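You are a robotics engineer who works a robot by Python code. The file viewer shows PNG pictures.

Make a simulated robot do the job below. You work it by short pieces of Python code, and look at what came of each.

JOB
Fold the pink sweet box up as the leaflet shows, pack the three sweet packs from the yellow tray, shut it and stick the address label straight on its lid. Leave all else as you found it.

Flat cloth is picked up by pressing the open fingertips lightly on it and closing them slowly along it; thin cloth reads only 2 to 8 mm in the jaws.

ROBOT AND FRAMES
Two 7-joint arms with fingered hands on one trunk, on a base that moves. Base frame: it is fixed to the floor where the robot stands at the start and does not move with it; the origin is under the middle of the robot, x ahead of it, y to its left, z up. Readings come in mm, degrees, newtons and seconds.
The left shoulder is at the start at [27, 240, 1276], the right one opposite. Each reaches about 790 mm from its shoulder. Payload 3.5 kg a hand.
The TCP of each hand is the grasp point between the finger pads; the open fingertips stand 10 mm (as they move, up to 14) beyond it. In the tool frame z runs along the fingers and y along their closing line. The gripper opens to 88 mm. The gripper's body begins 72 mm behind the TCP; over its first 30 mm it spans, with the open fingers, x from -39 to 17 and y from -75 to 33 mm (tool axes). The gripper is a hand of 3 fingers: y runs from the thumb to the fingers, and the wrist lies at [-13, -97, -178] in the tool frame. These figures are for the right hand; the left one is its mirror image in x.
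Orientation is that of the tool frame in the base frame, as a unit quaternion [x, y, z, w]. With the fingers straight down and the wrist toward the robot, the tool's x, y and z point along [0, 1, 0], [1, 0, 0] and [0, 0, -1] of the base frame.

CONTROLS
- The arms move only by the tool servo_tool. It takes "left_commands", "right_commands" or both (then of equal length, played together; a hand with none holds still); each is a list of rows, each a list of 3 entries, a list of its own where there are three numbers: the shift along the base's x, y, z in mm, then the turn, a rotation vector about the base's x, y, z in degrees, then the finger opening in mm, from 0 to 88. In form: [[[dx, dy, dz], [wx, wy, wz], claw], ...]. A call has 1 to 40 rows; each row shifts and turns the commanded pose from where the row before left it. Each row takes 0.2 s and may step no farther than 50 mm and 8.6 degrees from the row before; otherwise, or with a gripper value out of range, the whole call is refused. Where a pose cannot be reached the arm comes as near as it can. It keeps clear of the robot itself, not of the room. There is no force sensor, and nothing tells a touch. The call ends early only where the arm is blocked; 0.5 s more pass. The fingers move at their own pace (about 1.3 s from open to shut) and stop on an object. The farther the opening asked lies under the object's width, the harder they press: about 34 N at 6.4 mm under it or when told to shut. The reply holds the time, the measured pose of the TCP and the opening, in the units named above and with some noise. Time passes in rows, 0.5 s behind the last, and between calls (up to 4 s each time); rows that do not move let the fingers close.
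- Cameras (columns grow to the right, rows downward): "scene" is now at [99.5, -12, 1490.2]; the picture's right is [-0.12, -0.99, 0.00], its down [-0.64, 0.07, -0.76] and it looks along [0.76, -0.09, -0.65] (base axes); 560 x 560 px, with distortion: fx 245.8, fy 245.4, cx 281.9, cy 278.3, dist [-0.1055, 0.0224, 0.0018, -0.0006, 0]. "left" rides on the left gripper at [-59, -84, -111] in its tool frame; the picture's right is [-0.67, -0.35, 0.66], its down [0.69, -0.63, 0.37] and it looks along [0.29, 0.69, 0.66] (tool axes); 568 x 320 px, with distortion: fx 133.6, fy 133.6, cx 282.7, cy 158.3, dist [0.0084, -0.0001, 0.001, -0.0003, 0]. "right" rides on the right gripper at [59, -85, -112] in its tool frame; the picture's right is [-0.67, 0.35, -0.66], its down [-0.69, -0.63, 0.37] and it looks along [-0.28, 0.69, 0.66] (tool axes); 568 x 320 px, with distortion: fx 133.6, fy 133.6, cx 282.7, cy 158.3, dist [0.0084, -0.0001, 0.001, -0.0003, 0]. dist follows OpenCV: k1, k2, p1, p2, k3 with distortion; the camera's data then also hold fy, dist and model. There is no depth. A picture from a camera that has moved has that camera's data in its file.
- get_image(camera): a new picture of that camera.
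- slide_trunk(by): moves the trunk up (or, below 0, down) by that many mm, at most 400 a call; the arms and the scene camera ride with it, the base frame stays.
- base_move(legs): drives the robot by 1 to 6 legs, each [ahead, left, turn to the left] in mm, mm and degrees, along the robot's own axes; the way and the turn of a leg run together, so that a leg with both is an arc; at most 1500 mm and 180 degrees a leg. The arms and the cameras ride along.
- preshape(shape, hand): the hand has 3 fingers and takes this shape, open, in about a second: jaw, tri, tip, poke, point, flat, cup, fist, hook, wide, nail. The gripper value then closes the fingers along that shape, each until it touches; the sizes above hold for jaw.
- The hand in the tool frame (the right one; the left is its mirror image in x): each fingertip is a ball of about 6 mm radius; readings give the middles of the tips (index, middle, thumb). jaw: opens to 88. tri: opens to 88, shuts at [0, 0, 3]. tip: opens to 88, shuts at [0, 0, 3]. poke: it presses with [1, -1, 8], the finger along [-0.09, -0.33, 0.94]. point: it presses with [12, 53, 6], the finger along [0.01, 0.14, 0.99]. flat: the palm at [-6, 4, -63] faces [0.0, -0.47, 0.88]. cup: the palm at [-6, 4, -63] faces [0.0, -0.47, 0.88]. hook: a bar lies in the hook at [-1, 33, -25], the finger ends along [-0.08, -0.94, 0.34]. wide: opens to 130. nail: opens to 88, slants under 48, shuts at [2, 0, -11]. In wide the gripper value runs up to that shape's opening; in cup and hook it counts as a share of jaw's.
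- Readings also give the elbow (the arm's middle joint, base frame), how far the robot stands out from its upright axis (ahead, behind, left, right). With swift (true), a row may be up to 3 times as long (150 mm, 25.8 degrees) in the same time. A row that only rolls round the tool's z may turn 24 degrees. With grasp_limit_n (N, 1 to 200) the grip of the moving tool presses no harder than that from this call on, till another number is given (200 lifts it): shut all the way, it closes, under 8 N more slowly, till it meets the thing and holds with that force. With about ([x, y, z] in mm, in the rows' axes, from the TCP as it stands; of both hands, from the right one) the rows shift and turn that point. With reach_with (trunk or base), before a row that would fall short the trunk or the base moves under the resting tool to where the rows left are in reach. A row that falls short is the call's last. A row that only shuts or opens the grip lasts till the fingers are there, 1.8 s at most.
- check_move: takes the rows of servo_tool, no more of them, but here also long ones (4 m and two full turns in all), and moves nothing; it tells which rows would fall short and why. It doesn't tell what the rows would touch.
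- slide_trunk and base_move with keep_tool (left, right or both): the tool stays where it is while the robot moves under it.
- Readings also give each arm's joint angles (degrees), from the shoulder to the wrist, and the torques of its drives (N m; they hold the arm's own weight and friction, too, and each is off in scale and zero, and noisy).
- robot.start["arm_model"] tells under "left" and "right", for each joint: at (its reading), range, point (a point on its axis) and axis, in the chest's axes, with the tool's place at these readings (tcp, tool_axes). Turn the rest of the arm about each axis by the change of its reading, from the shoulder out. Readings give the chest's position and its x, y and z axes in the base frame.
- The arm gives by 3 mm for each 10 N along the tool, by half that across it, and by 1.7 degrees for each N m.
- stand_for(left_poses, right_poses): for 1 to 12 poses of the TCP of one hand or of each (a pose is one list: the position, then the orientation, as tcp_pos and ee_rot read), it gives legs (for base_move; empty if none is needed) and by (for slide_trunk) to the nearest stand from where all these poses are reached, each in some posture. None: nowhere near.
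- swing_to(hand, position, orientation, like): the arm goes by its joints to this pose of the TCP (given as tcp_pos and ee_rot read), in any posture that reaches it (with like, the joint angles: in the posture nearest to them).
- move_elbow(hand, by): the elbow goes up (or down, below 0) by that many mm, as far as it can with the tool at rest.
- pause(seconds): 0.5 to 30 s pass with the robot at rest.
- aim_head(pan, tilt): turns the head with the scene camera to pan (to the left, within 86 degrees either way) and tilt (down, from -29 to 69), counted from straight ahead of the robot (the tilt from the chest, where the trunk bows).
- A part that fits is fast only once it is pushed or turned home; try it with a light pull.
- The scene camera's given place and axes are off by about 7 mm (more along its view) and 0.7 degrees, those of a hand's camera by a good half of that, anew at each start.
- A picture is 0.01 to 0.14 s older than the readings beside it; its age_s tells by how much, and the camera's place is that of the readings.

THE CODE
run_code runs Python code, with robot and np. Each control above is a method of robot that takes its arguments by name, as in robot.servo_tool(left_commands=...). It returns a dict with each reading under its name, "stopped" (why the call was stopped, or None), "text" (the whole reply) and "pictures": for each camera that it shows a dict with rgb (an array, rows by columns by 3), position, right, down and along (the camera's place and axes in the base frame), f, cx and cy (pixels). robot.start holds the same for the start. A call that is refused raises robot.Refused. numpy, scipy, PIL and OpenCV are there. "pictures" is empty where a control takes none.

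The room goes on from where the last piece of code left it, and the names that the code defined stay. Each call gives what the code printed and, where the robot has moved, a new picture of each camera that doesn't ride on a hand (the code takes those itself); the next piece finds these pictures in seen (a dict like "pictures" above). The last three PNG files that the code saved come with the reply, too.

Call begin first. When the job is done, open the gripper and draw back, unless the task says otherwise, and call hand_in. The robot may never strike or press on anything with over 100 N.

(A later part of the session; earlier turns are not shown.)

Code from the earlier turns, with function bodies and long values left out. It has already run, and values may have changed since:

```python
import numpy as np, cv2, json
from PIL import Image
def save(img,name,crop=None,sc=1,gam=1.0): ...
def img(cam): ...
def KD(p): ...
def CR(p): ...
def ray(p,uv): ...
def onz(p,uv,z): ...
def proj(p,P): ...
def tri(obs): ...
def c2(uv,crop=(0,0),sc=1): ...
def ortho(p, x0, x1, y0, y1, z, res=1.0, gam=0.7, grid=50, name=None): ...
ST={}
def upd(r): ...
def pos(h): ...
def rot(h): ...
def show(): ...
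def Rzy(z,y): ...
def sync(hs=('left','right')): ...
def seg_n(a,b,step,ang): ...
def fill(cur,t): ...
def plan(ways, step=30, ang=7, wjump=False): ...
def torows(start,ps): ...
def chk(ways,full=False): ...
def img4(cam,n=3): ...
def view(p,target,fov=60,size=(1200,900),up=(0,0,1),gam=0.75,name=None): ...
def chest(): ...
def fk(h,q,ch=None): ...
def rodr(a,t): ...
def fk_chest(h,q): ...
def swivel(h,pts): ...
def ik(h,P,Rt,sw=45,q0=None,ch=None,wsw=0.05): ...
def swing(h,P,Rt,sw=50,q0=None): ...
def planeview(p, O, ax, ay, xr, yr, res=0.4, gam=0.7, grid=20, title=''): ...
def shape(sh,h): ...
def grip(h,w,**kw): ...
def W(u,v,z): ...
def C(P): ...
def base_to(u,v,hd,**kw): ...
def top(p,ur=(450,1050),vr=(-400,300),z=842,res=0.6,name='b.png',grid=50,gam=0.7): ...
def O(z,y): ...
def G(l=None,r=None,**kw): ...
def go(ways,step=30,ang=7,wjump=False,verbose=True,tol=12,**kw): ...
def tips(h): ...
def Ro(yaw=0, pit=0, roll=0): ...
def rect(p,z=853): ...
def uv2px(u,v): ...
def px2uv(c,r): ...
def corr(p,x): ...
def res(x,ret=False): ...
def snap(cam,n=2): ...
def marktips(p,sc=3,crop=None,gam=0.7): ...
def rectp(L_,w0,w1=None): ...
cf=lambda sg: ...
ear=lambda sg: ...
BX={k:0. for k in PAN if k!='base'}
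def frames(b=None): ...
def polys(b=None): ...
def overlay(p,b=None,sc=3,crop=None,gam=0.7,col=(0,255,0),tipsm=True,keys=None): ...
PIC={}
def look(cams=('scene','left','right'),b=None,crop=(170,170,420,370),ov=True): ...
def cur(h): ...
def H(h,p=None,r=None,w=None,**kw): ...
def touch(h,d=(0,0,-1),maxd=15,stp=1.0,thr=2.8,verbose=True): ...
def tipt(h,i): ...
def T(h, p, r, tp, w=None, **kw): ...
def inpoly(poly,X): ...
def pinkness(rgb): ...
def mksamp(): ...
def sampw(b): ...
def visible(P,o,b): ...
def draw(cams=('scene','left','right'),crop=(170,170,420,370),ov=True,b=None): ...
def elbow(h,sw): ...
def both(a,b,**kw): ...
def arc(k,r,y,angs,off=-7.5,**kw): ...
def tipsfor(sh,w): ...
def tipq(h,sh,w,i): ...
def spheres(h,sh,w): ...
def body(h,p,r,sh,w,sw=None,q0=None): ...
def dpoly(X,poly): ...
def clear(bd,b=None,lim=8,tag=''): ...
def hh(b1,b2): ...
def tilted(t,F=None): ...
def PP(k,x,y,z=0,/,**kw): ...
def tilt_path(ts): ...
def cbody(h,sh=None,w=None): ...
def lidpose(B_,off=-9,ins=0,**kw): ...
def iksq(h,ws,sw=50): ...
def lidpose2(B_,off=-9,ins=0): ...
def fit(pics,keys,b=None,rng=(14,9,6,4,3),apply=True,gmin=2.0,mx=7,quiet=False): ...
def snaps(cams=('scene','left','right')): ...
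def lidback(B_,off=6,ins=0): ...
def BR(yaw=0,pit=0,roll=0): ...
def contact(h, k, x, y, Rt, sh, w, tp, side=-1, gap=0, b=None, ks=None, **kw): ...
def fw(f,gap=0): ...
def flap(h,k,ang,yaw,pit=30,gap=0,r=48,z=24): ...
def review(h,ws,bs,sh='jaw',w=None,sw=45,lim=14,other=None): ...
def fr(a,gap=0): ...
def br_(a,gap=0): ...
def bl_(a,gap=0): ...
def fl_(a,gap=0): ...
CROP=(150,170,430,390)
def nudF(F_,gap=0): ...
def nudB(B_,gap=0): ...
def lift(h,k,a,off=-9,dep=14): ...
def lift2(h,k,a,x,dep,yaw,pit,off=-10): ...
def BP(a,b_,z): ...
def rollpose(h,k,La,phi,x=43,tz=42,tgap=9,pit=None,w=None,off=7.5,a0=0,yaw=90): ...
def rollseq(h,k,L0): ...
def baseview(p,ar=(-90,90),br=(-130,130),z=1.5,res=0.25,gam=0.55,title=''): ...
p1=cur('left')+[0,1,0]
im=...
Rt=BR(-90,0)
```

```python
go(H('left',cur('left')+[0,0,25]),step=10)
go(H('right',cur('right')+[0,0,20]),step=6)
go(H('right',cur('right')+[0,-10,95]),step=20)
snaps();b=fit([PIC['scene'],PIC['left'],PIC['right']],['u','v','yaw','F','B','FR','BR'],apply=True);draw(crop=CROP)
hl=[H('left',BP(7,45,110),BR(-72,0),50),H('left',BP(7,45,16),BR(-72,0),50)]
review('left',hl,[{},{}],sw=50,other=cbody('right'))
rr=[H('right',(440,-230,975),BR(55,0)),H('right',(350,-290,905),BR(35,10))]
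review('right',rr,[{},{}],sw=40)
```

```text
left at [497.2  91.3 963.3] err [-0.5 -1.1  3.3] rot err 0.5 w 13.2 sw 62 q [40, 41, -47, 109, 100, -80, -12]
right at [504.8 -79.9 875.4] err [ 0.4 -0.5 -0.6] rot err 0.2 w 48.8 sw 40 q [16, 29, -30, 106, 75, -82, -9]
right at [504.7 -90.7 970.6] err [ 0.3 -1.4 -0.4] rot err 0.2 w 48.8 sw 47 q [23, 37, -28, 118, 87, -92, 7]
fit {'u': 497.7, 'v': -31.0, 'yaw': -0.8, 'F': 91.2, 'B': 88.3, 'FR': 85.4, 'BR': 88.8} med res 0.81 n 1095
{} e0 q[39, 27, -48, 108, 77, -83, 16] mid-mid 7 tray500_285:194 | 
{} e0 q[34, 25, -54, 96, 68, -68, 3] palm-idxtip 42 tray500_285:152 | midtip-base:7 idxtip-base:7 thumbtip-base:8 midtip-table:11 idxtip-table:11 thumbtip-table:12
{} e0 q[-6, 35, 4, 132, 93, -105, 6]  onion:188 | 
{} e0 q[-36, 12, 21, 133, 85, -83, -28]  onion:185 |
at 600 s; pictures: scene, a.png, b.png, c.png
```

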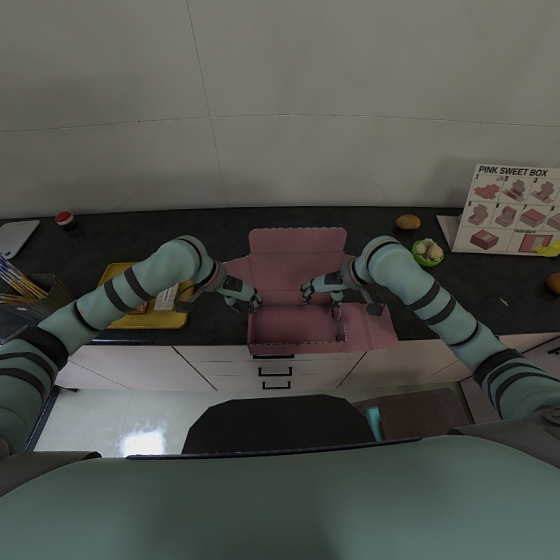

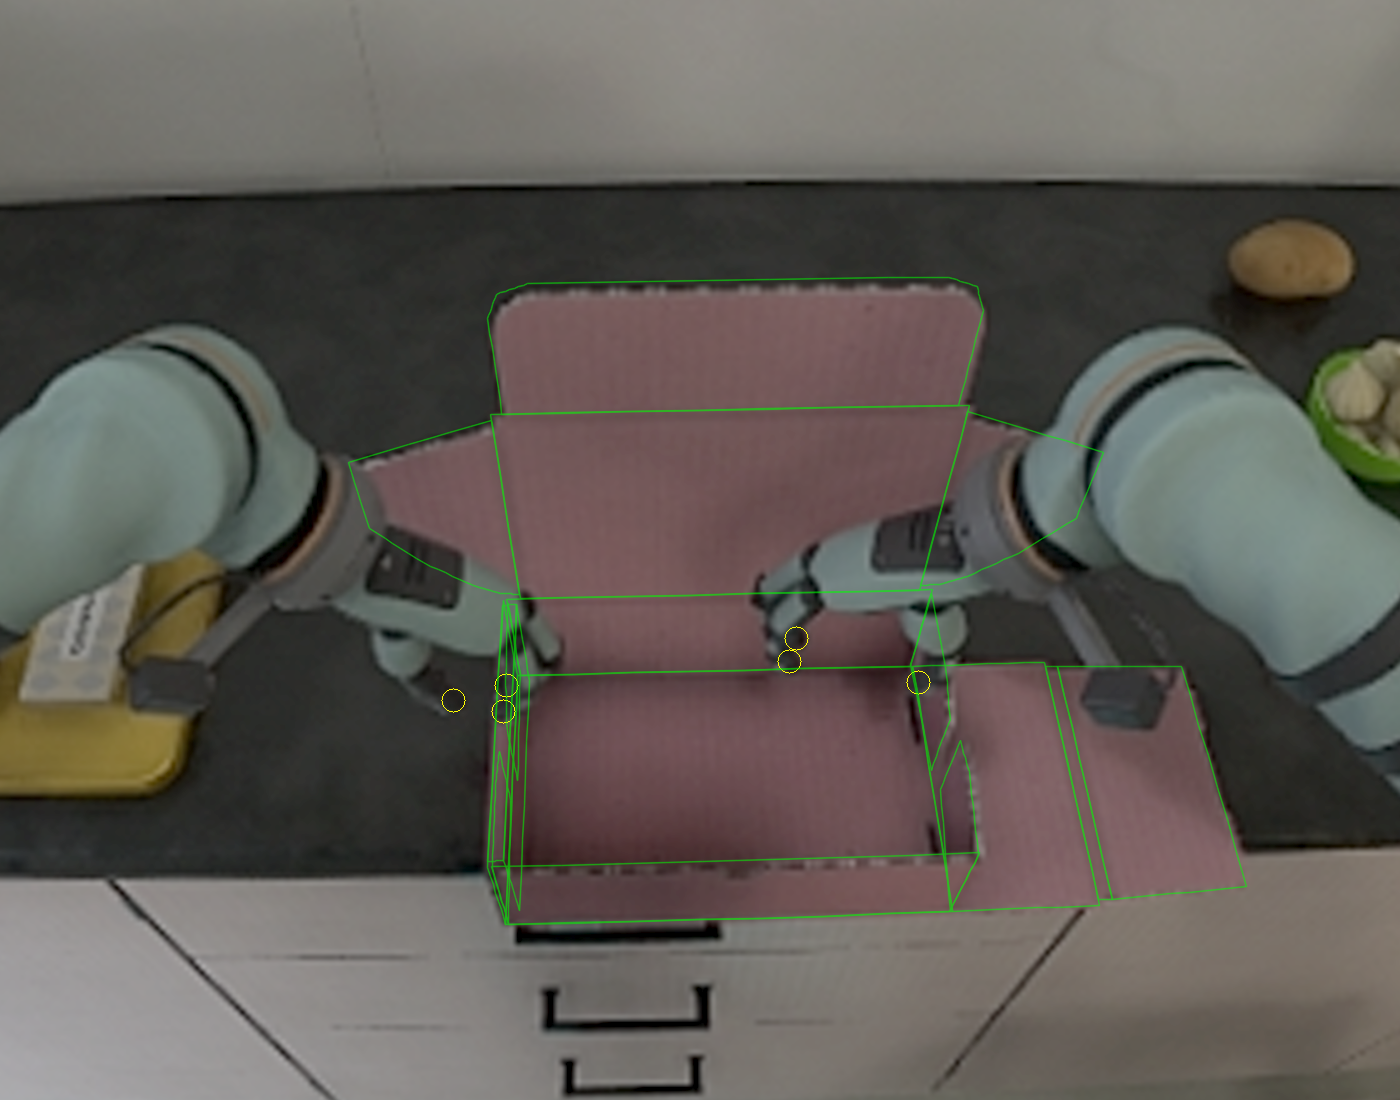

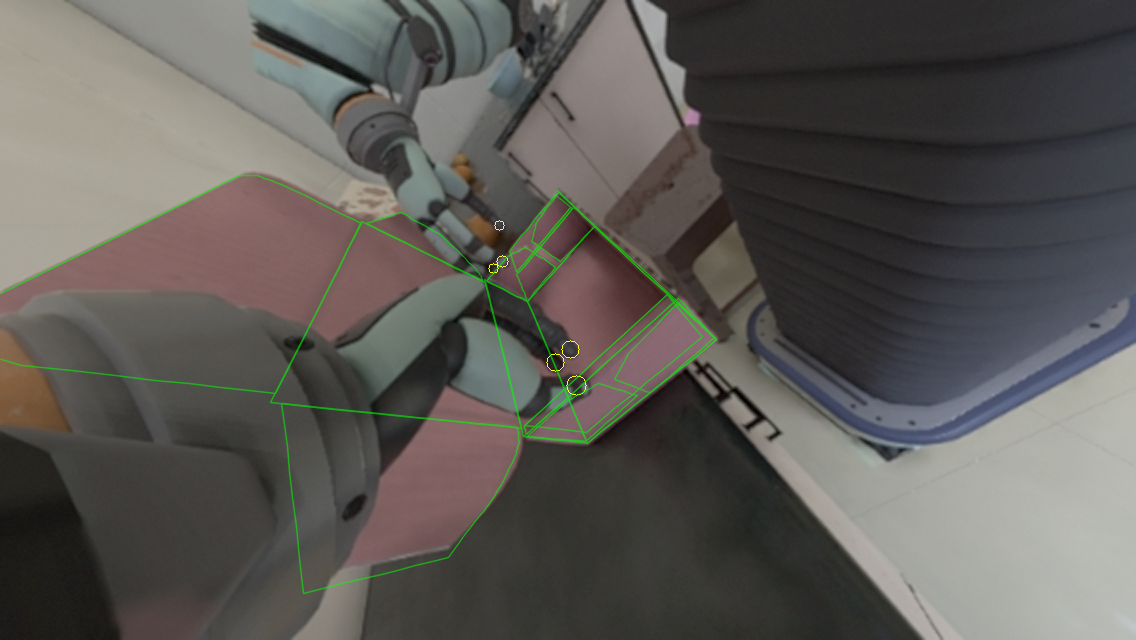

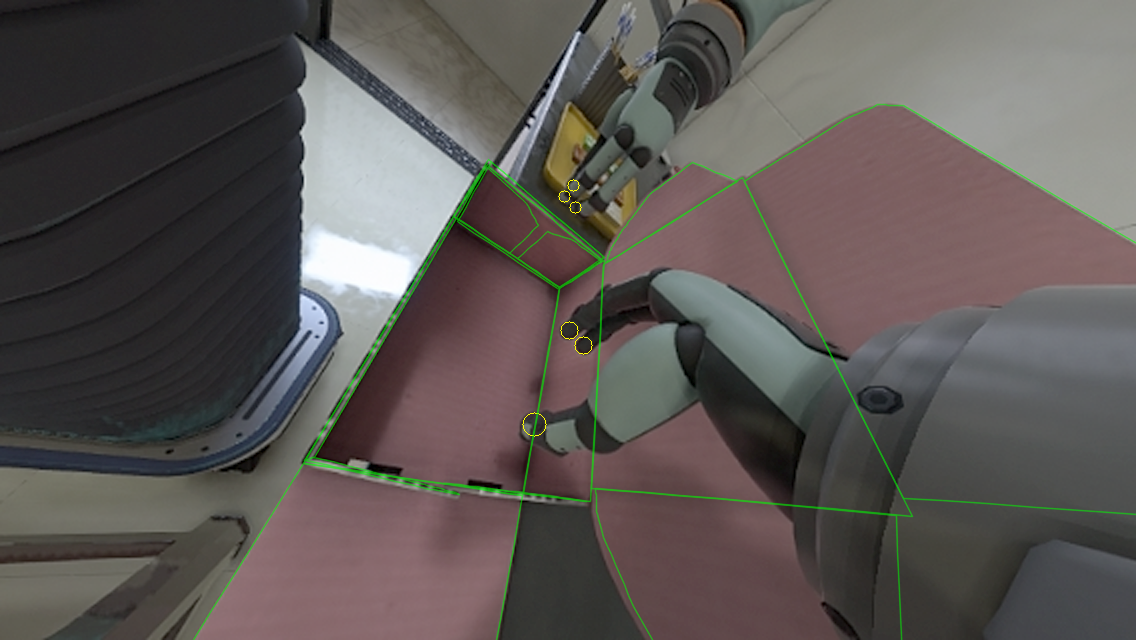

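```python
go(rr)
shape('flat','right')
go(hl[0]);go(hl[1],step=20)
touch('left',maxd=18,stp=1.5,thr=7.5)
print(ST['right_fingertips'])
preR=[lift('right','R',0,-24,-30),lift('right','R',0,-24,13)]
angs=[0,10,20,30]
seqL=[(38,110,20,28,12),(46,108,28,32,10),(55,105,36,36,8),(64,102,44,42,6),(73,100,50,48,4),(82,100,55,52,2)]
wsR=[lift('right','R',a,dep=13) for a in angs]+[lift2('right','R',*s) for s in seqL]
for w in preR+wsR: print(C(w['right'][0]))
review('right',preR+wsR,[{'R':0}]*2+[{'R':a} for a in angs]+[{'R':s[0]+3} for s in seqL],sh='flat',w=88,sw=35,other=cbody('left'))
chk(preR+wsR)
```

```text
right at [ 347.8 -292.2  904.6] err [-2.2 -2.2 -0.4] rot err 0.1 w 48.6 sw 64 q [-42, 32, 11, 133, 80, -59, -25]
left at [505.2  12.4 965.8] err [-0.1 -1.5  2.3] rot err 0.4 w 48.9 sw 56 q [43, 30, -52, 109, 78, -78, 18]
left at [504.4  13.  871. ] err [-0.9 -0.9  1.5] rot err 0.5 w 48.9 sw 52 q [35, 26, -55, 97, 69, -66, 4]
left touch [(3.4, 868.1, 10.0), (1.7, 864.9, 9.9), (2.6, 864.2, 10.0), (2.7, 862.8, 9.8), (2.2, 860.8, 10.0), (3.5, 860.6, 10.6), (4.8, 860.4, 9.5), (6.2, 860.3, 7.5), (6.2, 858.8, 6.7), (7.4, 859.4, 5.1), (9.1, 859.0, 4.5)] 
 tips [[507.9, -18.8, 860.0], [521.5, -15.7, 859.0], [495.3, 42.1, 860.1]] cmd [505.3  13.9 853. ]
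[[10.0, 80.1, -19.5], [-8.6, 88.8, -16.3], [33.8, 48.1, -38.3]]
[ 316.4 -283.6  798.7]
[ 359.3 -284.1  798.7]
[ 359.3 -284.1  813.7]
[ 359.4 -284.   833.3]
[ 359.4 -280.5  852.6]
[ 359.5 -273.6  870.9]
[ 368.  -269.1  882.6]
[ 377.5 -264.3  896.3]
[ 387.5 -256.3  908.7]
[ 399.7 -249.6  918.6]
[ 410.8 -242.2  927. ]
[ 419.7 -232.1  934.9]
{'R': 0} e0 q[-39, -5, 22, 116, 80, -68, -56] idxtip-idx 246 onion:196 | 
{'R': 0} e0 q[-35, 5, 14, 114, 74, -60, -47] idxtip-idx 228 onion:165 | mid-R2:0 idxtip-R2:7 idx-R2:8 midtip-R2:8 idxtip-R1:14
{'R': 0} e0 q[-35, 5, 14, 117, 73, -62, -43] idxtip-idx 225 onion:162 | midtip-R2:-6 idxtip-R2:-2 mid-R2:-2 idxtip-R1:7 idx-R2:10
{'R': 10} e0 q[-36, 5, 15, 121, 73, -64, -39] idxtip-idx 223 onion:159 | midtip-R2:-6 idxtip-R2:-4 mid-R2:-3 idxtip-R1:7 idx-R2:10
{'R': 20} e0 q[-37, 6, 15, 125, 72, -66, -35] idxtip-idx 219 onion:161 | midtip-R2:-5 idxtip-R2:-5 mid-R2:-4 idxtip-R1:8 idx-R2:11
{'R': 30} e0 q[-38, 7, 14, 129, 71, -67, -30] idxtip-idx 212 onion:167 | idxtip-R2:-5 mid-R2:-4 midtip-R2:-4 idxtip-R1:9 idx-R2:11
{'R': 41} e0 q[-36, 10, 13, 131, 72, -70, -27] idxtip-idx 203 onion:170 | idxtip-R2:-4 mid-R2:-1 idx-R2:1 midtip-R2:4 idxtip-R1:9
{'R': 49} e0 q[-32, 14, 13, 132, 73, -76, -21] idxtip-idx 193 onion:175 | idx-R2:-7 idxtip-R2:-6 mid-R2:2 midtip-R2:5 idxtip-R1:10
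{'R': 58} e0 q[-29, 18, 11, 133, 74, -82, -15] idxtip-idx 180 onion:184 | idx-R2:-7 idxtip-R2:-5 mid-R2:5 midtip-R2:7 idxtip-R1:9
{'R': 67} e0 q[-23, 22, 10, 133, 79, -89, -11] idxtip-idx 168 onion:194 | idx-R2:-2 idxtip-R2:-2 midtip-R2:7 mid-R2:8 idxtip-R1:9 midtip-R1:13
{'R': 76} e0 q[-18, 25, 8, 132, 83, -95, -9] idxtip-idx 155 onion:197 | idxtip-R2:-0 idx-R2:3 midtip-R2:7 idxtip-R1:9 midtip-R1:11 mid-R2:12 thumbtip-R2:13
{'R': 85} e0 q[-14, 27, 6, 131, 85, -100, -5] midtip-idx 142 onion:200 | idxtip-R2:1 idx-R2:7 midtip-R2:7 midtip-R1:11 idxtip-R1:11 thumbtip-R2:13
every row is in reach
right fingertips at the last pose, as now bent (base frame): [[431.0, -231.0, 957.0], [451.0, -239.0, 954.0], [391.0, -236.0, 975.0]]
at 612 s; pictures: scene
```

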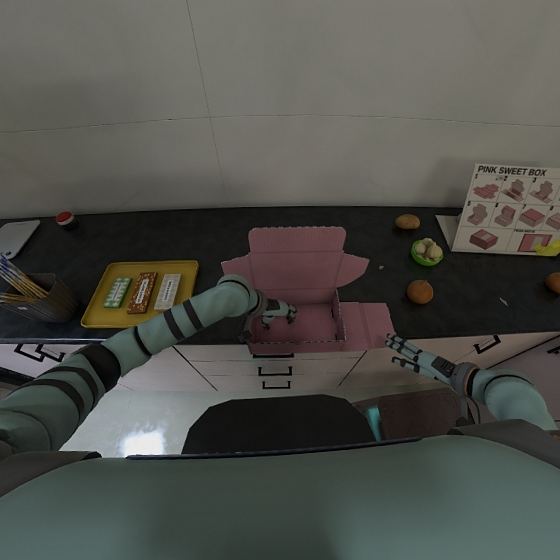

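```python
go(preR[0]);go(preR[1],step=15)
print(tips('right'))
go(wsR[:4],step=10)
print(tips('right'))
snaps();b=fit([PIC['scene'],PIC['left']],['R'],b={**BX,'R':34},apply=False);draw(crop=CROP,b=b)
```

```text
right at [ 314.5 -284.9  797.3] err [-1.9 -1.4 -1.4] rot err 0.5 w 0.0 sw 64 q [-44, 17, 5, 116, 77, -42, -51]
right at [ 357.7 -285.6  797.9] err [-1.6 -1.4 -0.8] rot err 0.5 w 0.0 sw 52 q [-37, 18, 5, 114, 72, -45, -42]
[[ 420.9 -245.5  834. ]
 [ 437.  -258.7  832.8]
 [ 378.9 -238.5  845.4]]
right at [ 357.4 -276.4  869.8] err [-2.1 -2.8 -1.1] rot err 0.5 w 80.6 sw 48 q [-40, 18, 8, 129, 67, -56, -26]
[[ 421.  -236.7  905.1]
 [ 438.  -249.4  905.6]
 [ 378.6 -229.2  917.2]]
fit {'R': 36.2} med res 0.63 n 740
at 618 s; pictures: scene, a.png, b.png, c.png
```

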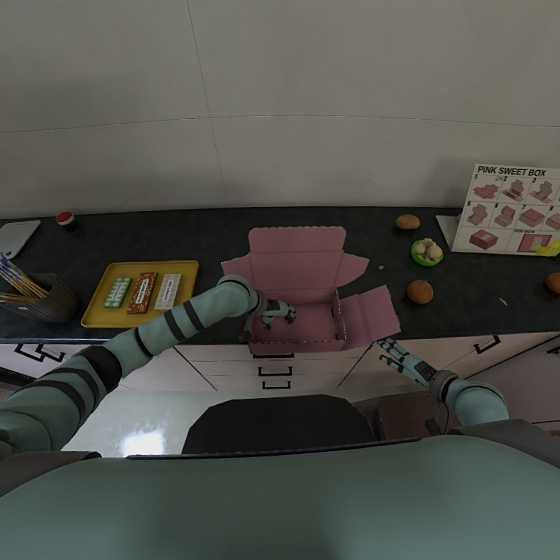

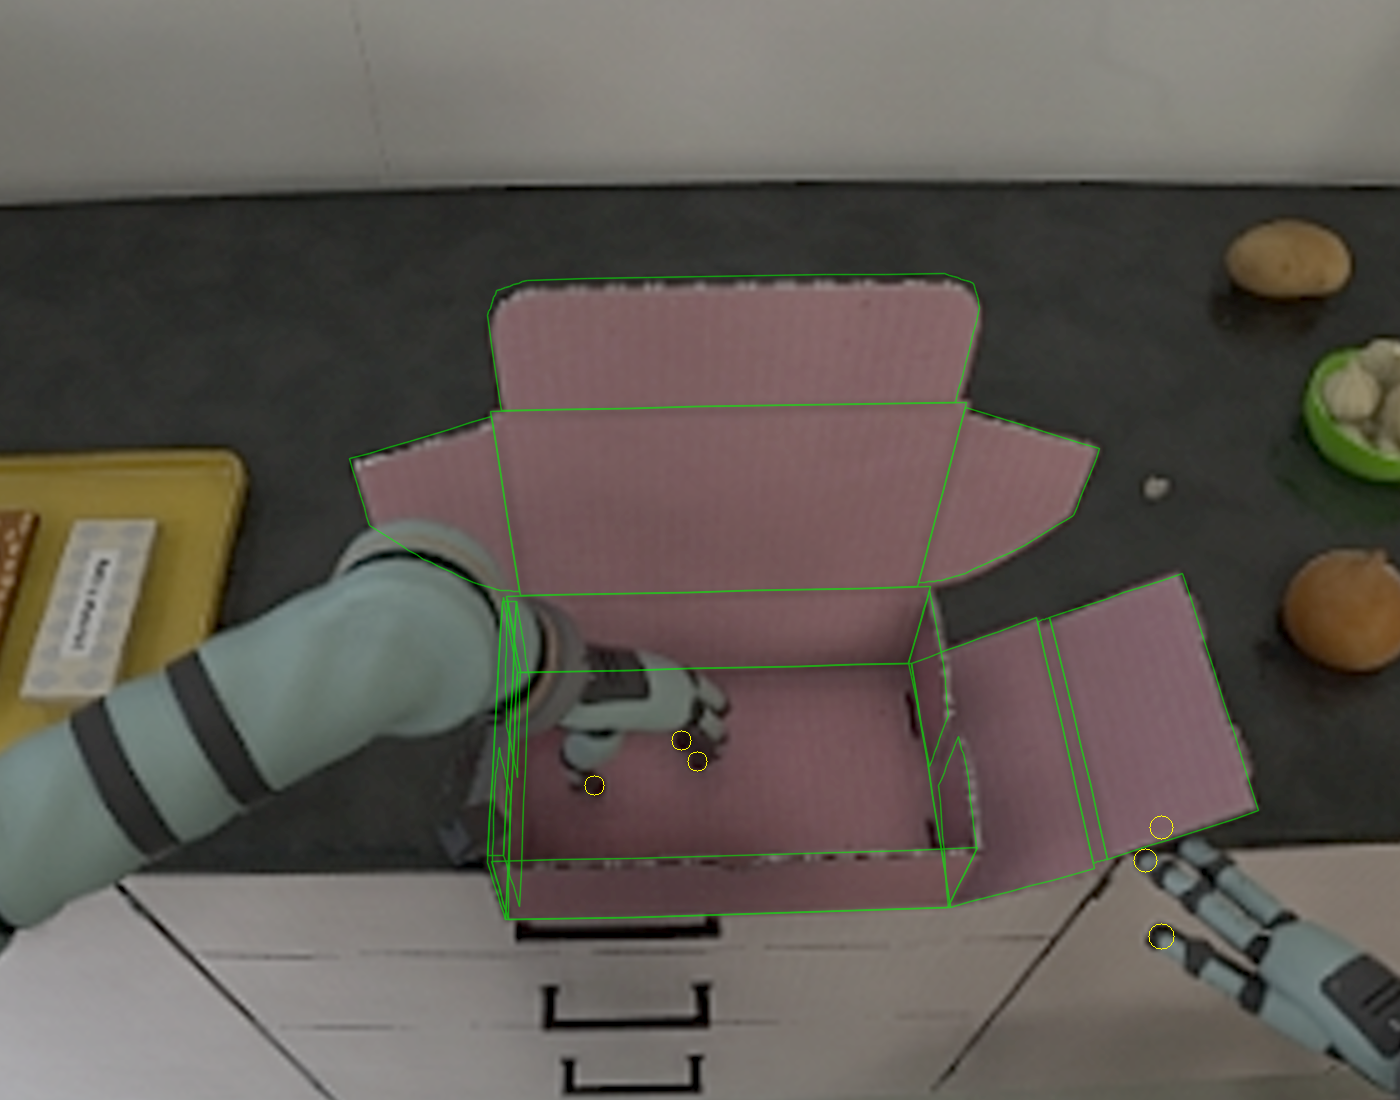

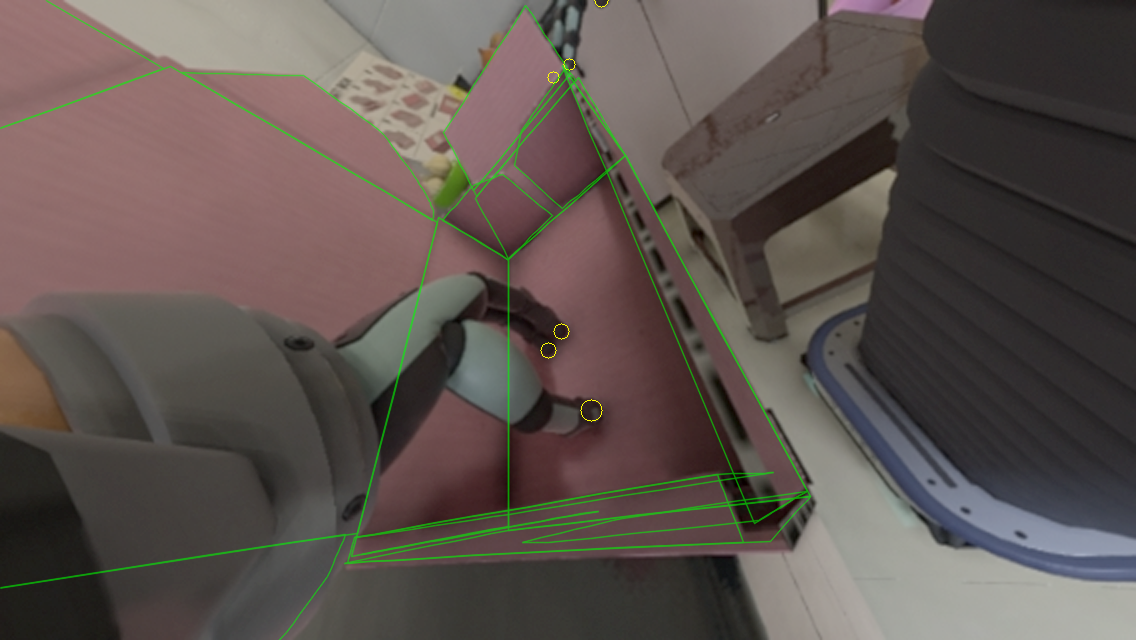

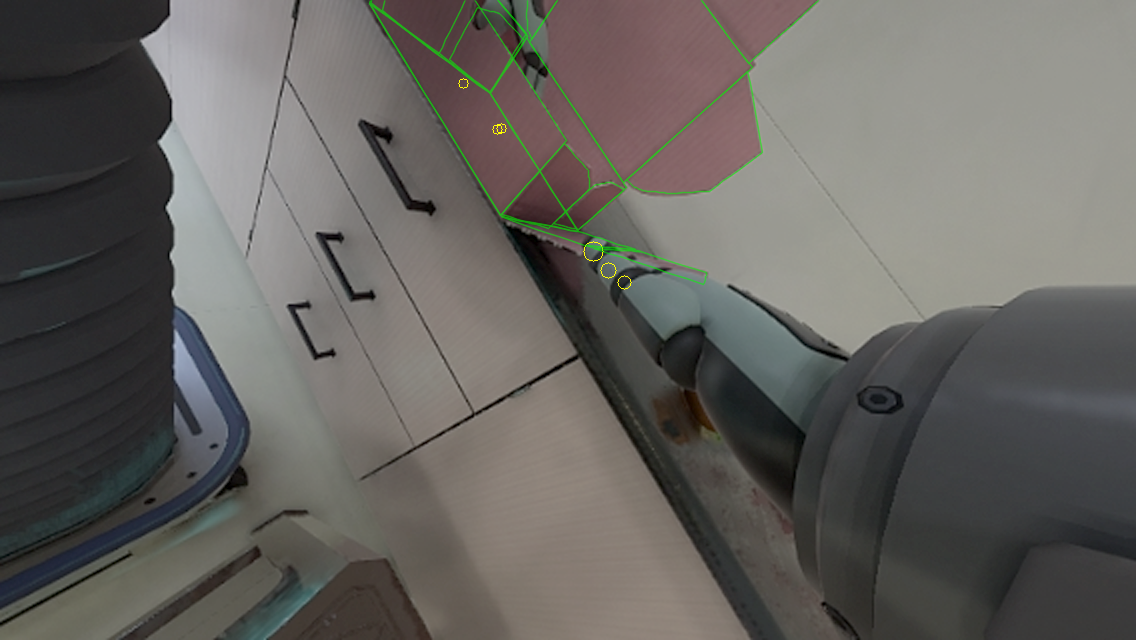

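```python
go(wsR[4:],step=10)
print(tips('right'))
p=cur('right')
go([H('right',p+[0,-25,-3]),H('right',p+[0,-65,-8]),H('right',p+[10,-120,10],BR(70,10))],step=12)
snaps();b=fit([PIC['scene'],PIC['left'],PIC['right']],['u','v','yaw','R'],b={**BX,'R':49},apply=True);draw(crop=CROP,b=b)
seq=rollseq('right','R',BX['R'])
for s in seq[:3]: print(s[1],'pit %.0f w %.0f'%s[2:],C(s[0]['right'][0]))
review('right',[s[0] for s in seq],[s[1] for s in seq],sw=45,other=cbody('left'),lim=5)
up=H('right',C(seq[0][0]['right'][0])+[0,-30,30],seq[0][0]['right'][1],76)
review('right',[up],[seq[0][1]],sw=45,other=cbody('left'),lim=5)
chk([up]+[s[0] for s in seq])
```

```text
right at [ 418.7 -231.3  934.5] err [-1.   0.9 -0.4] rot err 0.6 w 80.6 sw 51 q [-15, 41, -1, 132, 82, -83, -3]
[[ 459.9 -163.6  959.1]
 [ 479.9 -170.1  951.1]
 [ 421.6 -173.9  974.9]]
right at [ 429.3 -353.1  944.4] err [-0.4 -1.  -0.5] rot err 0.5 w 0.0 sw 64 q [-15, 52, 12, 107, 124, -90, -44]
fit {'u': 507.0, 'v': -27.2, 'yaw': 5.8, 'R': 51.8} med res 0.57 n 1051
{'R': 51.75891835058866, 'R1': 0.0, 'R2': 0.0} pit 36 w 76 [ 532.4 -296.5  925.7]
{'R': 51.75891835058866, 'R1': 0.0, 'R2': 0.0} pit 38 w 76 [ 530.6 -278.5  938. ]
{'R': 60, 'R1': 0.0, 'R2': 0.0} pit 41 w 76 [ 528.4 -256.4  947. ]
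{'R': 52, 'R1': 0, 'R2': 0} e0 q[24, 39, -2, 55, 157, -132, -55] midtip-mid 221 onion:29 | 
{'R': 52, 'R1': 0, 'R2': 0} e0 q[22, 39, -3, 60, 158, -129, -53] midtip-mid 208 onion:40 | midtip-R2:-4 mid-R2:-1 idxtip-R2:-0 idx-R2:0
{'R': 60, 'R1': 0, 'R2': 0} e0 q[21, 38, -4, 64, 159, -125, -53] midtip-mid 192 onion:43 | midtip-R2:-5 mid-R2:-4 idxtip-R2:-1 idx-R2:0
{'R': 70, 'R1': 2, 'R2': 2} e0 q[19, 37, -6, 67, 160, -120, -55] midtip-mid 171 onion:36 | midtip-R2:-2 idxtip-R2:-1 mid-R2:0
{'R': 80, 'R1': 3, 'R2': 3} e0 q[19, 35, -8, 69, 161, -116, -58] midtip-mid 149 onion:25 | midtip-R2:-2 idxtip-R2:-1
{'R': 89, 'R1': 6, 'R2': 6} e0 q[18, 32, -10, 69, 161, -113, -60] idxtip-palm 126 onion:17 | midtip-R2:-2 idxtip-R2:-1
{'R': 90, 'R1': 12, 'R2': 12} e0 q[18, 30, -10, 68, 161, -113, -61] idxtip-palm 114 onion:13 | midtip-R2:-2 idxtip-R2:-1
{'R': 90, 'R1': 20, 'R2': 20} e0 q[18, 29, -12, 67, 161, -112, -63] idxtip-palm 102 onion:14 | midtip-R2:-2 idxtip-R2:-1
{'R': 90, 'R1': 28, 'R2': 28} e0 q[19, 29, -15, 66, 161, -109, -66] idxtip-palm 90 onion:16 | midtip-R2:-2 idxtip-R2:-1 thumbtip-FR:4
{'R': 90, 'R1': 35, 'R2': 35} e0 q[19, 30, -18, 67, 160, -106, -69] midtip-mid 80 onion:20 | thumbtip-FR:-3 midtip-R2:-2 idxtip-R2:-1 thumbtip-R:-0 thumbtip-BR:4
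{'R': 90, 'R1': 42, 'R2': 42} e0 q[18, 31, -17, 72, 151, -101, -67] midtip-mid 70 onion:39 | thumbtip-FR:-3 midtip-R2:-2 idxtip-R2:-1 thumbtip-R:-0 thumbtip-BR:4
{'R': 90, 'R1': 50, 'R2': 50} e0 q[18, 32, -18, 78, 142, -97, -63] midtip-mid 63 onion:59 | thumbtip-FR:-3 midtip-R2:-2 idxtip-R2:-1 thumbtip-R:-1 thumbtip-BR:4
{'R': 90, 'R1': 58, 'R2': 58} e0 q[18, 33, -18, 82, 134, -94, -59] midtip-mid 59 onion:79 | thumbtip-FR:-3 midtip-R2:-2 idxtip-R2:-1 thumbtip-R:-1 thumbtip-BR:4
{'R': 90, 'R1': 65, 'R2': 65} e0 q[18, 33, -19, 86, 126, -93, -54] midtip-mid 59 onion:100 | thumbtip-FR:-3 midtip-R2:-2 idxtip-R2:-1 thumbtip-R:-1 thumbtip-BR:4
{'R': 90, 'R1': 72, 'R2': 72} e0 q[19, 33, -20, 90, 118, -94, -48] mid-mid 59 onion:120 | thumbtip-FR:-3 midtip-R2:-2 idxtip-R2:-1 thumbtip-R:-1 thumbtip-BR:4
{'R': 90, 'R1': 80, 'R2': 80} e0 q[20, 34, -21, 93, 112, -95, -42] mid-mid 60 onion:140 | thumbtip-FR:-3 midtip-R2:-2 idxtip-R2:-1 thumbtip-R:-1 thumbtip-BR:4 thumb-FR:5
{'R': 90, 'R1': 85, 'R2': 85} e0 q[20, 34, -22, 94, 108, -97, -39] mid-mid 62 onion:153 | thumbtip-FR:-3 midtip-R2:-2 idxtip-R2:-1 thumbtip-R:-1 thumb-FR:4 thumbtip-BR:4
{'R': 90, 'R1': 90, 'R2': 90} e0 q[21, 34, -23, 96, 104, -99, -35] mid-mid 64 onion:163 | thumbtip-FR:-3 idxtip-R2:-2 midtip-R2:-1 thumbtip-R:-1 thumb-FR:3 thumbtip-BR:4
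{'R': 52, 'R1': 0, 'R2': 0} e4 q[24, 38, 9, 56, 161, -146, -41] midtip-mid 258 onion:29 | 
every row is in reach
right fingertips at the last pose, as now bent (base frame): [[483.0, -135.0, 918.0], [502.0, -130.0, 911.0], [457.0, -168.0, 935.0]]
at 624 s; pictures: scene, a.png, b.png, c.png
```

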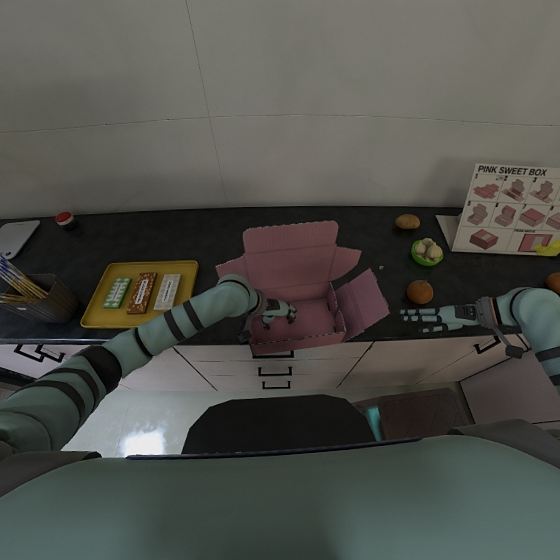

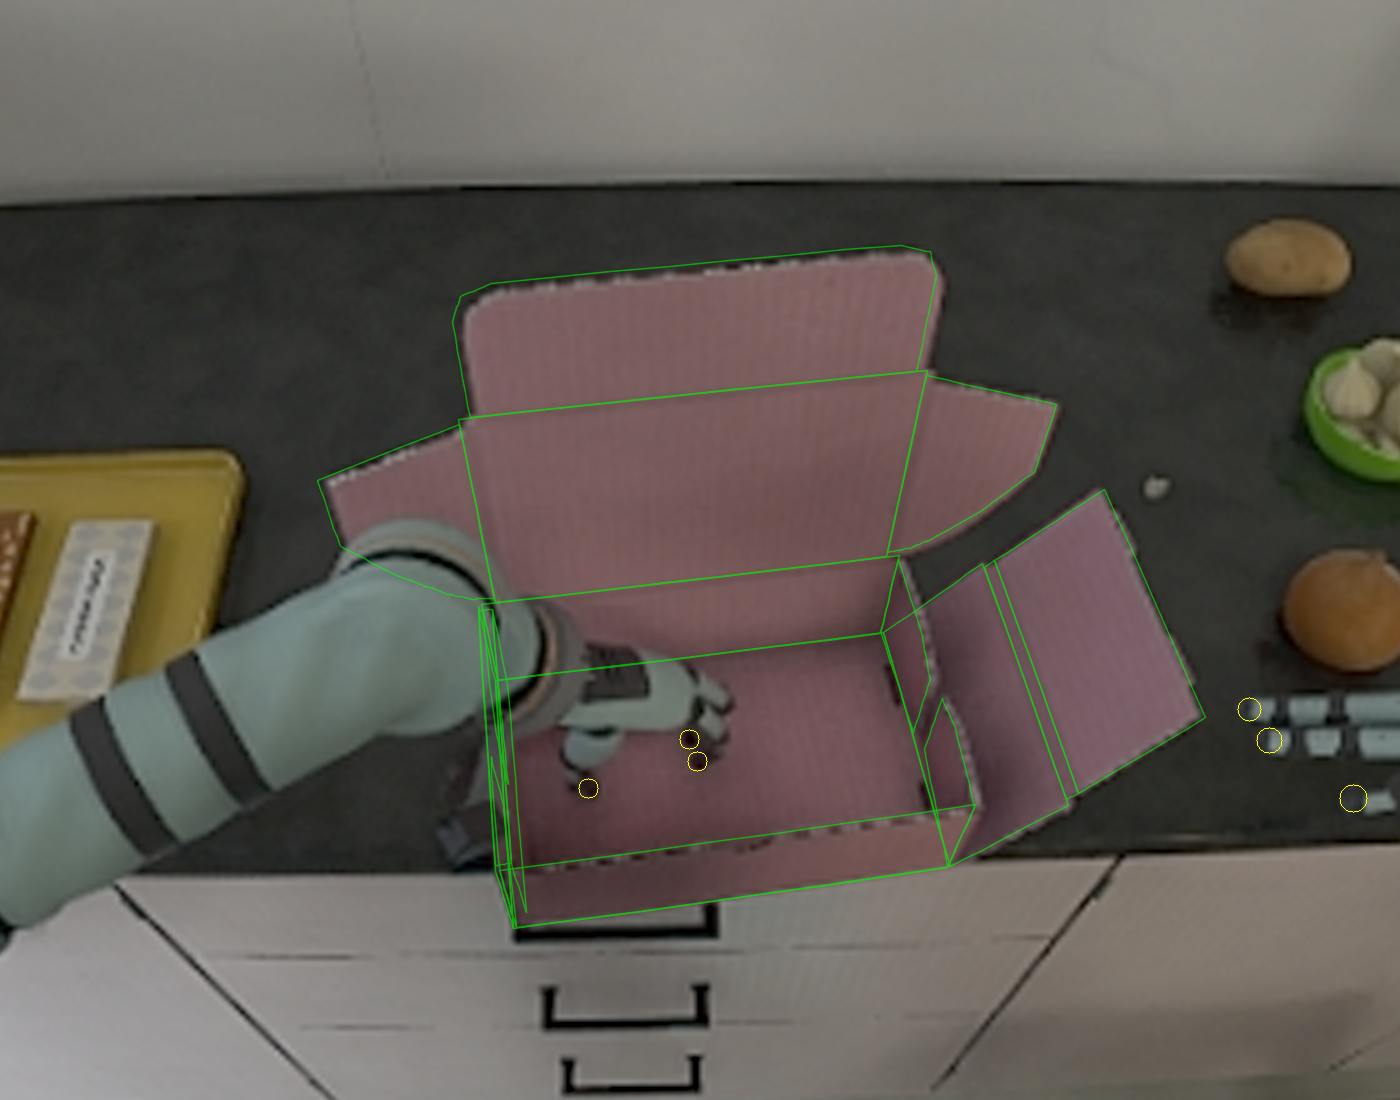

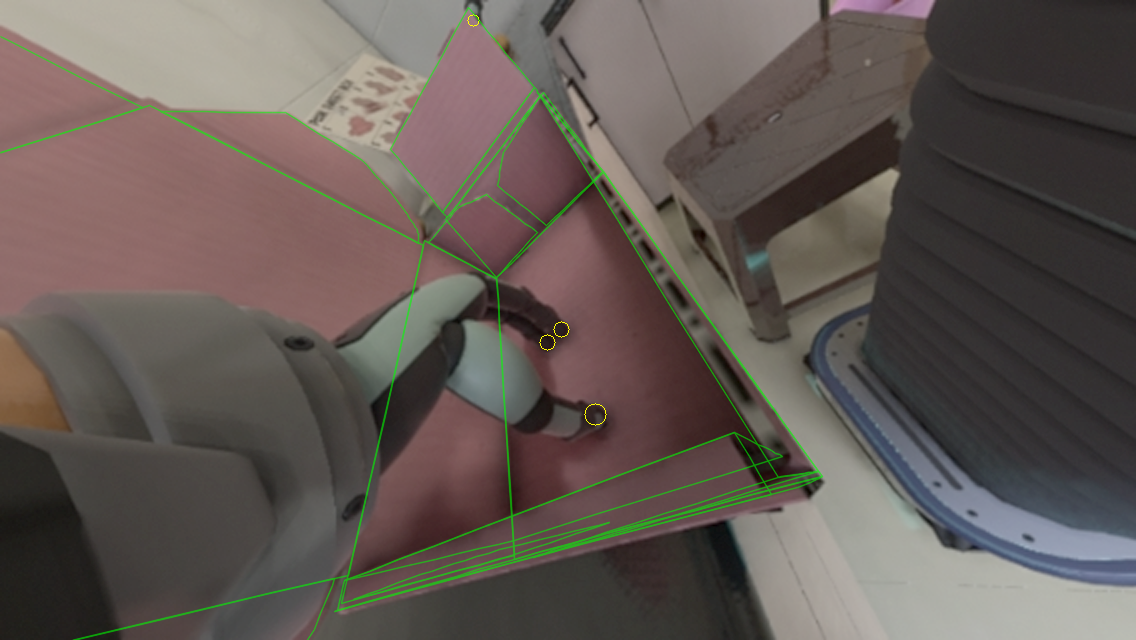

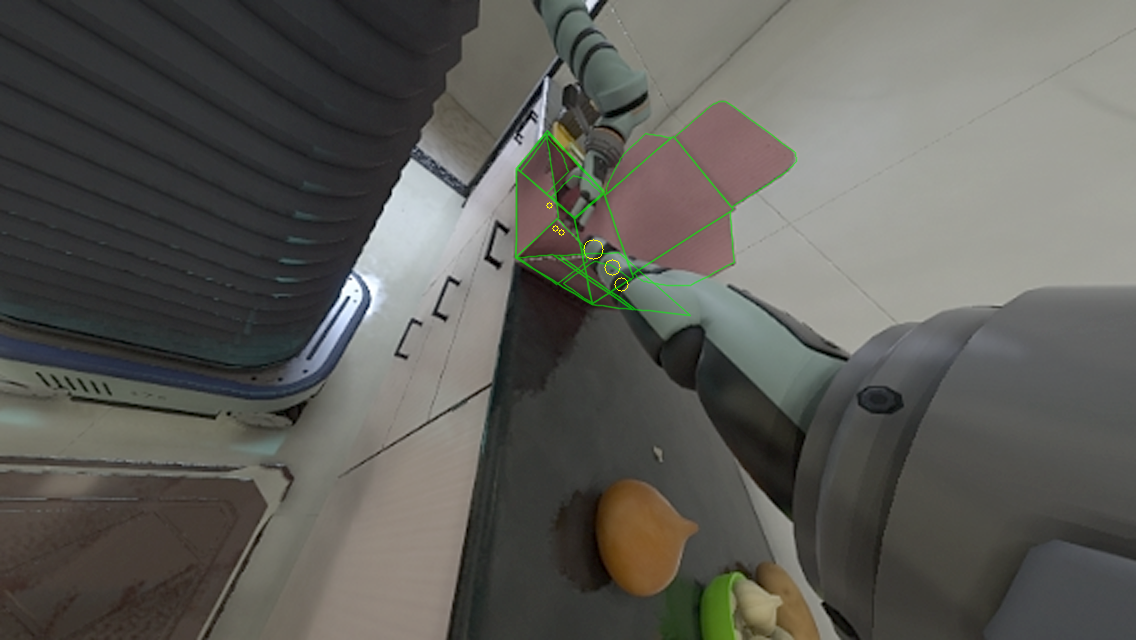

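```python
def rollseq2(h,k,L0,yws):
    A=[dict(La=L0,phi=0,x=60,pit=36,w=76,off=32),dict(La=L0,phi=0,x=60,pit=38,w=76,off=10)]
    A+=[dict(La=La,phi=ph,x=x,pit=p_,w=76) for La,ph,x,p_ in[(60,0,56,41),(70,3,52,44),(80,6,47,47),(88,12,43,49),(90,25,42,51),(90,40,42,52),(90,55,42,53)]]
    A+=[dict(La=90,phi=ph,x=42,tz=40,tgap=9.5) for ph in(70,85,100,115,130,145,160,170,180)]
    return [rollpose(h,k,yaw=y,**a) for a,y in zip(A,yws)]
YW=[72]*9+[73,75,78,81,84,87,89,90,90]
seq=rollseq2('right','R',BX['R'],YW)
up=H('right',C(seq[0][0]['right'][0])+[-25,-25,30],seq[0][0]['right'][1],76)
review('right',[up]+[s[0] for s in seq],[seq[0][1]]+[s[1] for s in seq],sw=50,other=cbody('left'),lim=5)
print([ (round(s[2]),round(s[3])) for s in seq])
chk([up]+[s[0] for s in seq])
```

```text
{'R': 52, 'R1': 0, 'R2': 0} e0 q[3, 43, 9, 81, 149, -107, -55] idxtip-mid 254 onion:63 | 
{'R': 52, 'R1': 0, 'R2': 0} e0 q[8, 41, 2, 75, 146, -102, -61] idxtip-mid 220 onion:45 | 
{'R': 52, 'R1': 0, 'R2': 0} e0 q[7, 41, 1, 79, 146, -99, -60] idxtip-mid 207 onion:56 | midtip-R2:-3 idx-R2:-3 idxtip-R2:-2 mid-R2:-0
{'R': 60, 'R1': 0, 'R2': 0} e0 q[6, 40, 0, 82, 147, -95, -61] idxtip-mid 191 onion:62 | idxtip-R2:-3 midtip-R2:-3 idx-R2:-3 mid-R2:-3
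{'R': 70, 'R1': 2, 'R2': 2} e0 q[5, 39, -3, 86, 147, -90, -63] idxtip-mid 171 onion:65 | idxtip-R2:-4 midtip-R2:1 mid-R2:1 idx-R2:3
{'R': 80, 'R1': 3, 'R2': 3} e0 q[4, 38, -6, 88, 147, -85, -66] idxtip-idx 148 onion:61 | idxtip-R2:-4 midtip-R2:1
{'R': 88, 'R1': 6, 'R2': 6} e0 q[4, 37, -9, 89, 147, -81, -69] idxtip-palm 126 onion:60 | idxtip-R2:-4 midtip-R2:1
{'R': 90, 'R1': 12, 'R2': 12} e0 q[5, 36, -12, 89, 149, -78, -72] idxtip-palm 112 onion:59 | idxtip-R2:-3 midtip-R2:0
{'R': 90, 'R1': 20, 'R2': 20} e0 q[5, 36, -14, 89, 149, -77, -75] idxtip-palm 99 onion:58 | idxtip-R2:-3 midtip-R2:0
{'R': 90, 'R1': 28, 'R2': 28} e0 q[5, 35, -16, 87, 150, -75, -78] idxtip-palm 88 onion:57 | idxtip-R2:-3 midtip-R2:-0 thumbtip-FR:5
{'R': 90, 'R1': 35, 'R2': 35} e0 q[6, 34, -18, 85, 150, -76, -79] idxtip-palm 77 onion:56 | thumbtip-FR:-5 idxtip-R2:-2 thumbtip-R:-2 midtip-R2:-1
{'R': 90, 'R1': 42, 'R2': 42} e0 q[8, 36, -18, 89, 141, -74, -72] idxtip-idx 69 onion:67 | thumbtip-FR:-5 idxtip-R2:-2 thumbtip-R:-1 midtip-R2:-1
{'R': 90, 'R1': 50, 'R2': 50} e0 q[10, 37, -19, 91, 133, -76, -65] idxtip-idx 62 onion:80 | thumbtip-FR:-4 midtip-R2:-2 idxtip-R2:-1 thumbtip-R:-1
{'R': 90, 'R1': 58, 'R2': 58} e0 q[13, 37, -21, 92, 126, -78, -58] midtip-mid 59 onion:96 | thumbtip-FR:-4 midtip-R2:-2 idxtip-R2:-1 thumbtip-R:-0
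{'R': 90, 'R1': 65, 'R2': 65} e0 q[16, 37, -22, 93, 119, -82, -51] midtip-mid 59 onion:114 | thumbtip-FR:-4 midtip-R2:-2 idxtip-R2:-1 thumbtip-R:0
{'R': 90, 'R1': 72, 'R2': 72} e0 q[19, 37, -24, 94, 114, -87, -45] mid-mid 57 onion:135 | thumbtip-FR:-4 midtip-R2:-2 idxtip-R2:-1 thumbtip-R:1
{'R': 90, 'R1': 80, 'R2': 80} e0 q[22, 37, -27, 95, 108, -91, -38] mid-mid 58 onion:157 | thumbtip-FR:-3 midtip-R2:-2 idxtip-R2:-1 thumbtip-R:1 thumb-FR:5
{'R': 90, 'R1': 85, 'R2': 85} e0 q[23, 37, -28, 97, 104, -94, -34] mid-mid 58 onion:168 | thumbtip-FR:-2 midtip-R2:-2 idxtip-R2:-1 thumbtip-R:1 thumb-FR:3 thumbtip-BR:5
{'R': 90, 'R1': 90, 'R2': 90} e0 q[25, 36, -30, 98, 100, -98, -28] mid-mid 60 onion:179 | thumbtip-FR:-3 midtip-R2:-2 idxtip-R2:-1 thumbtip-R:0 thumb-FR:2 thumbtip-BR:5
[(36, 76), (38, 76), (41, 76), (44, 76), (47, 76), (49, 76), (51, 76), (52, 76), (53, 76), (53, 72), (45, 67), (38, 61), (30, 54), (22, 46), (14, 36), (6, 27), (1, 20), (-5, 13)]
every row is in reach
right fingertips at the last pose, as now bent (base frame): [[483.0, -133.0, 908.0], [502.0, -129.0, 901.0], [457.0, -163.0, 929.0]]
at 624 s; pictures: scene
```

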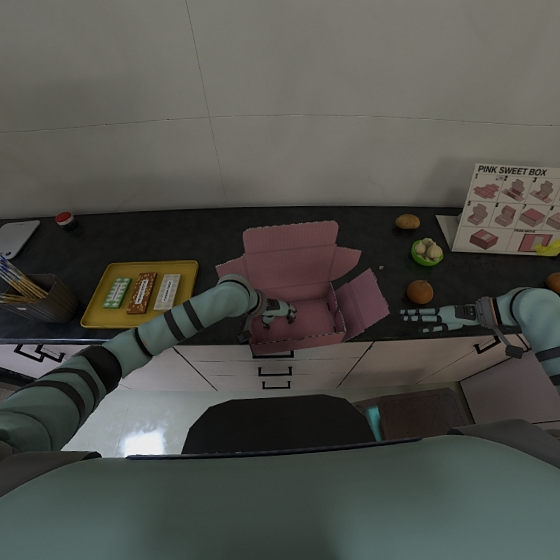

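```python
shape('jaw','right')
go(up)
go([s[0] for s in seq[:2]],step=12)
go([s[0] for s in seq[2:9]],step=10,ang=4)
print(tips('right'))
snaps();b=fit([PIC['scene'],PIC['left'],PIC['right']],['u','v','yaw','R','R1'],b={**BX,**seq[8][1]},apply=False);draw(crop=CROP,b=b)
```

```text
right at [ 495.1 -321.1  955.6] err [-0.7 -0.9 -0.1] rot err 0.5 w 79.9 sw 55 q [3, 46, 6, 81, 151, -104, -58]
right at [ 518.4 -277.9  936.7] err [-0.9 -0.7 -1.3] rot err 0.3 w 79.8 sw 49 q [6, 40, 2, 79, 146, -100, -60]
right at [ 506.9 -138.9  936.7] err [-0.6 -1.   0.1] rot err 0.4 w 76.9 sw 30 q [3, 22, 0, 87, 140, -91, -64]
[[ 507.6 -110.6  969.2]
 [ 522.7 -113.1  970.1]
 [ 500.8 -162.4  899.1]]
fit {'u': 506.8, 'v': -27.7, 'yaw': 6.0, 'R': 87.4, 'R1': 30.2} med res 0.71 n 940
at 633 s; pictures: scene, a.png, b.png, c.png
```

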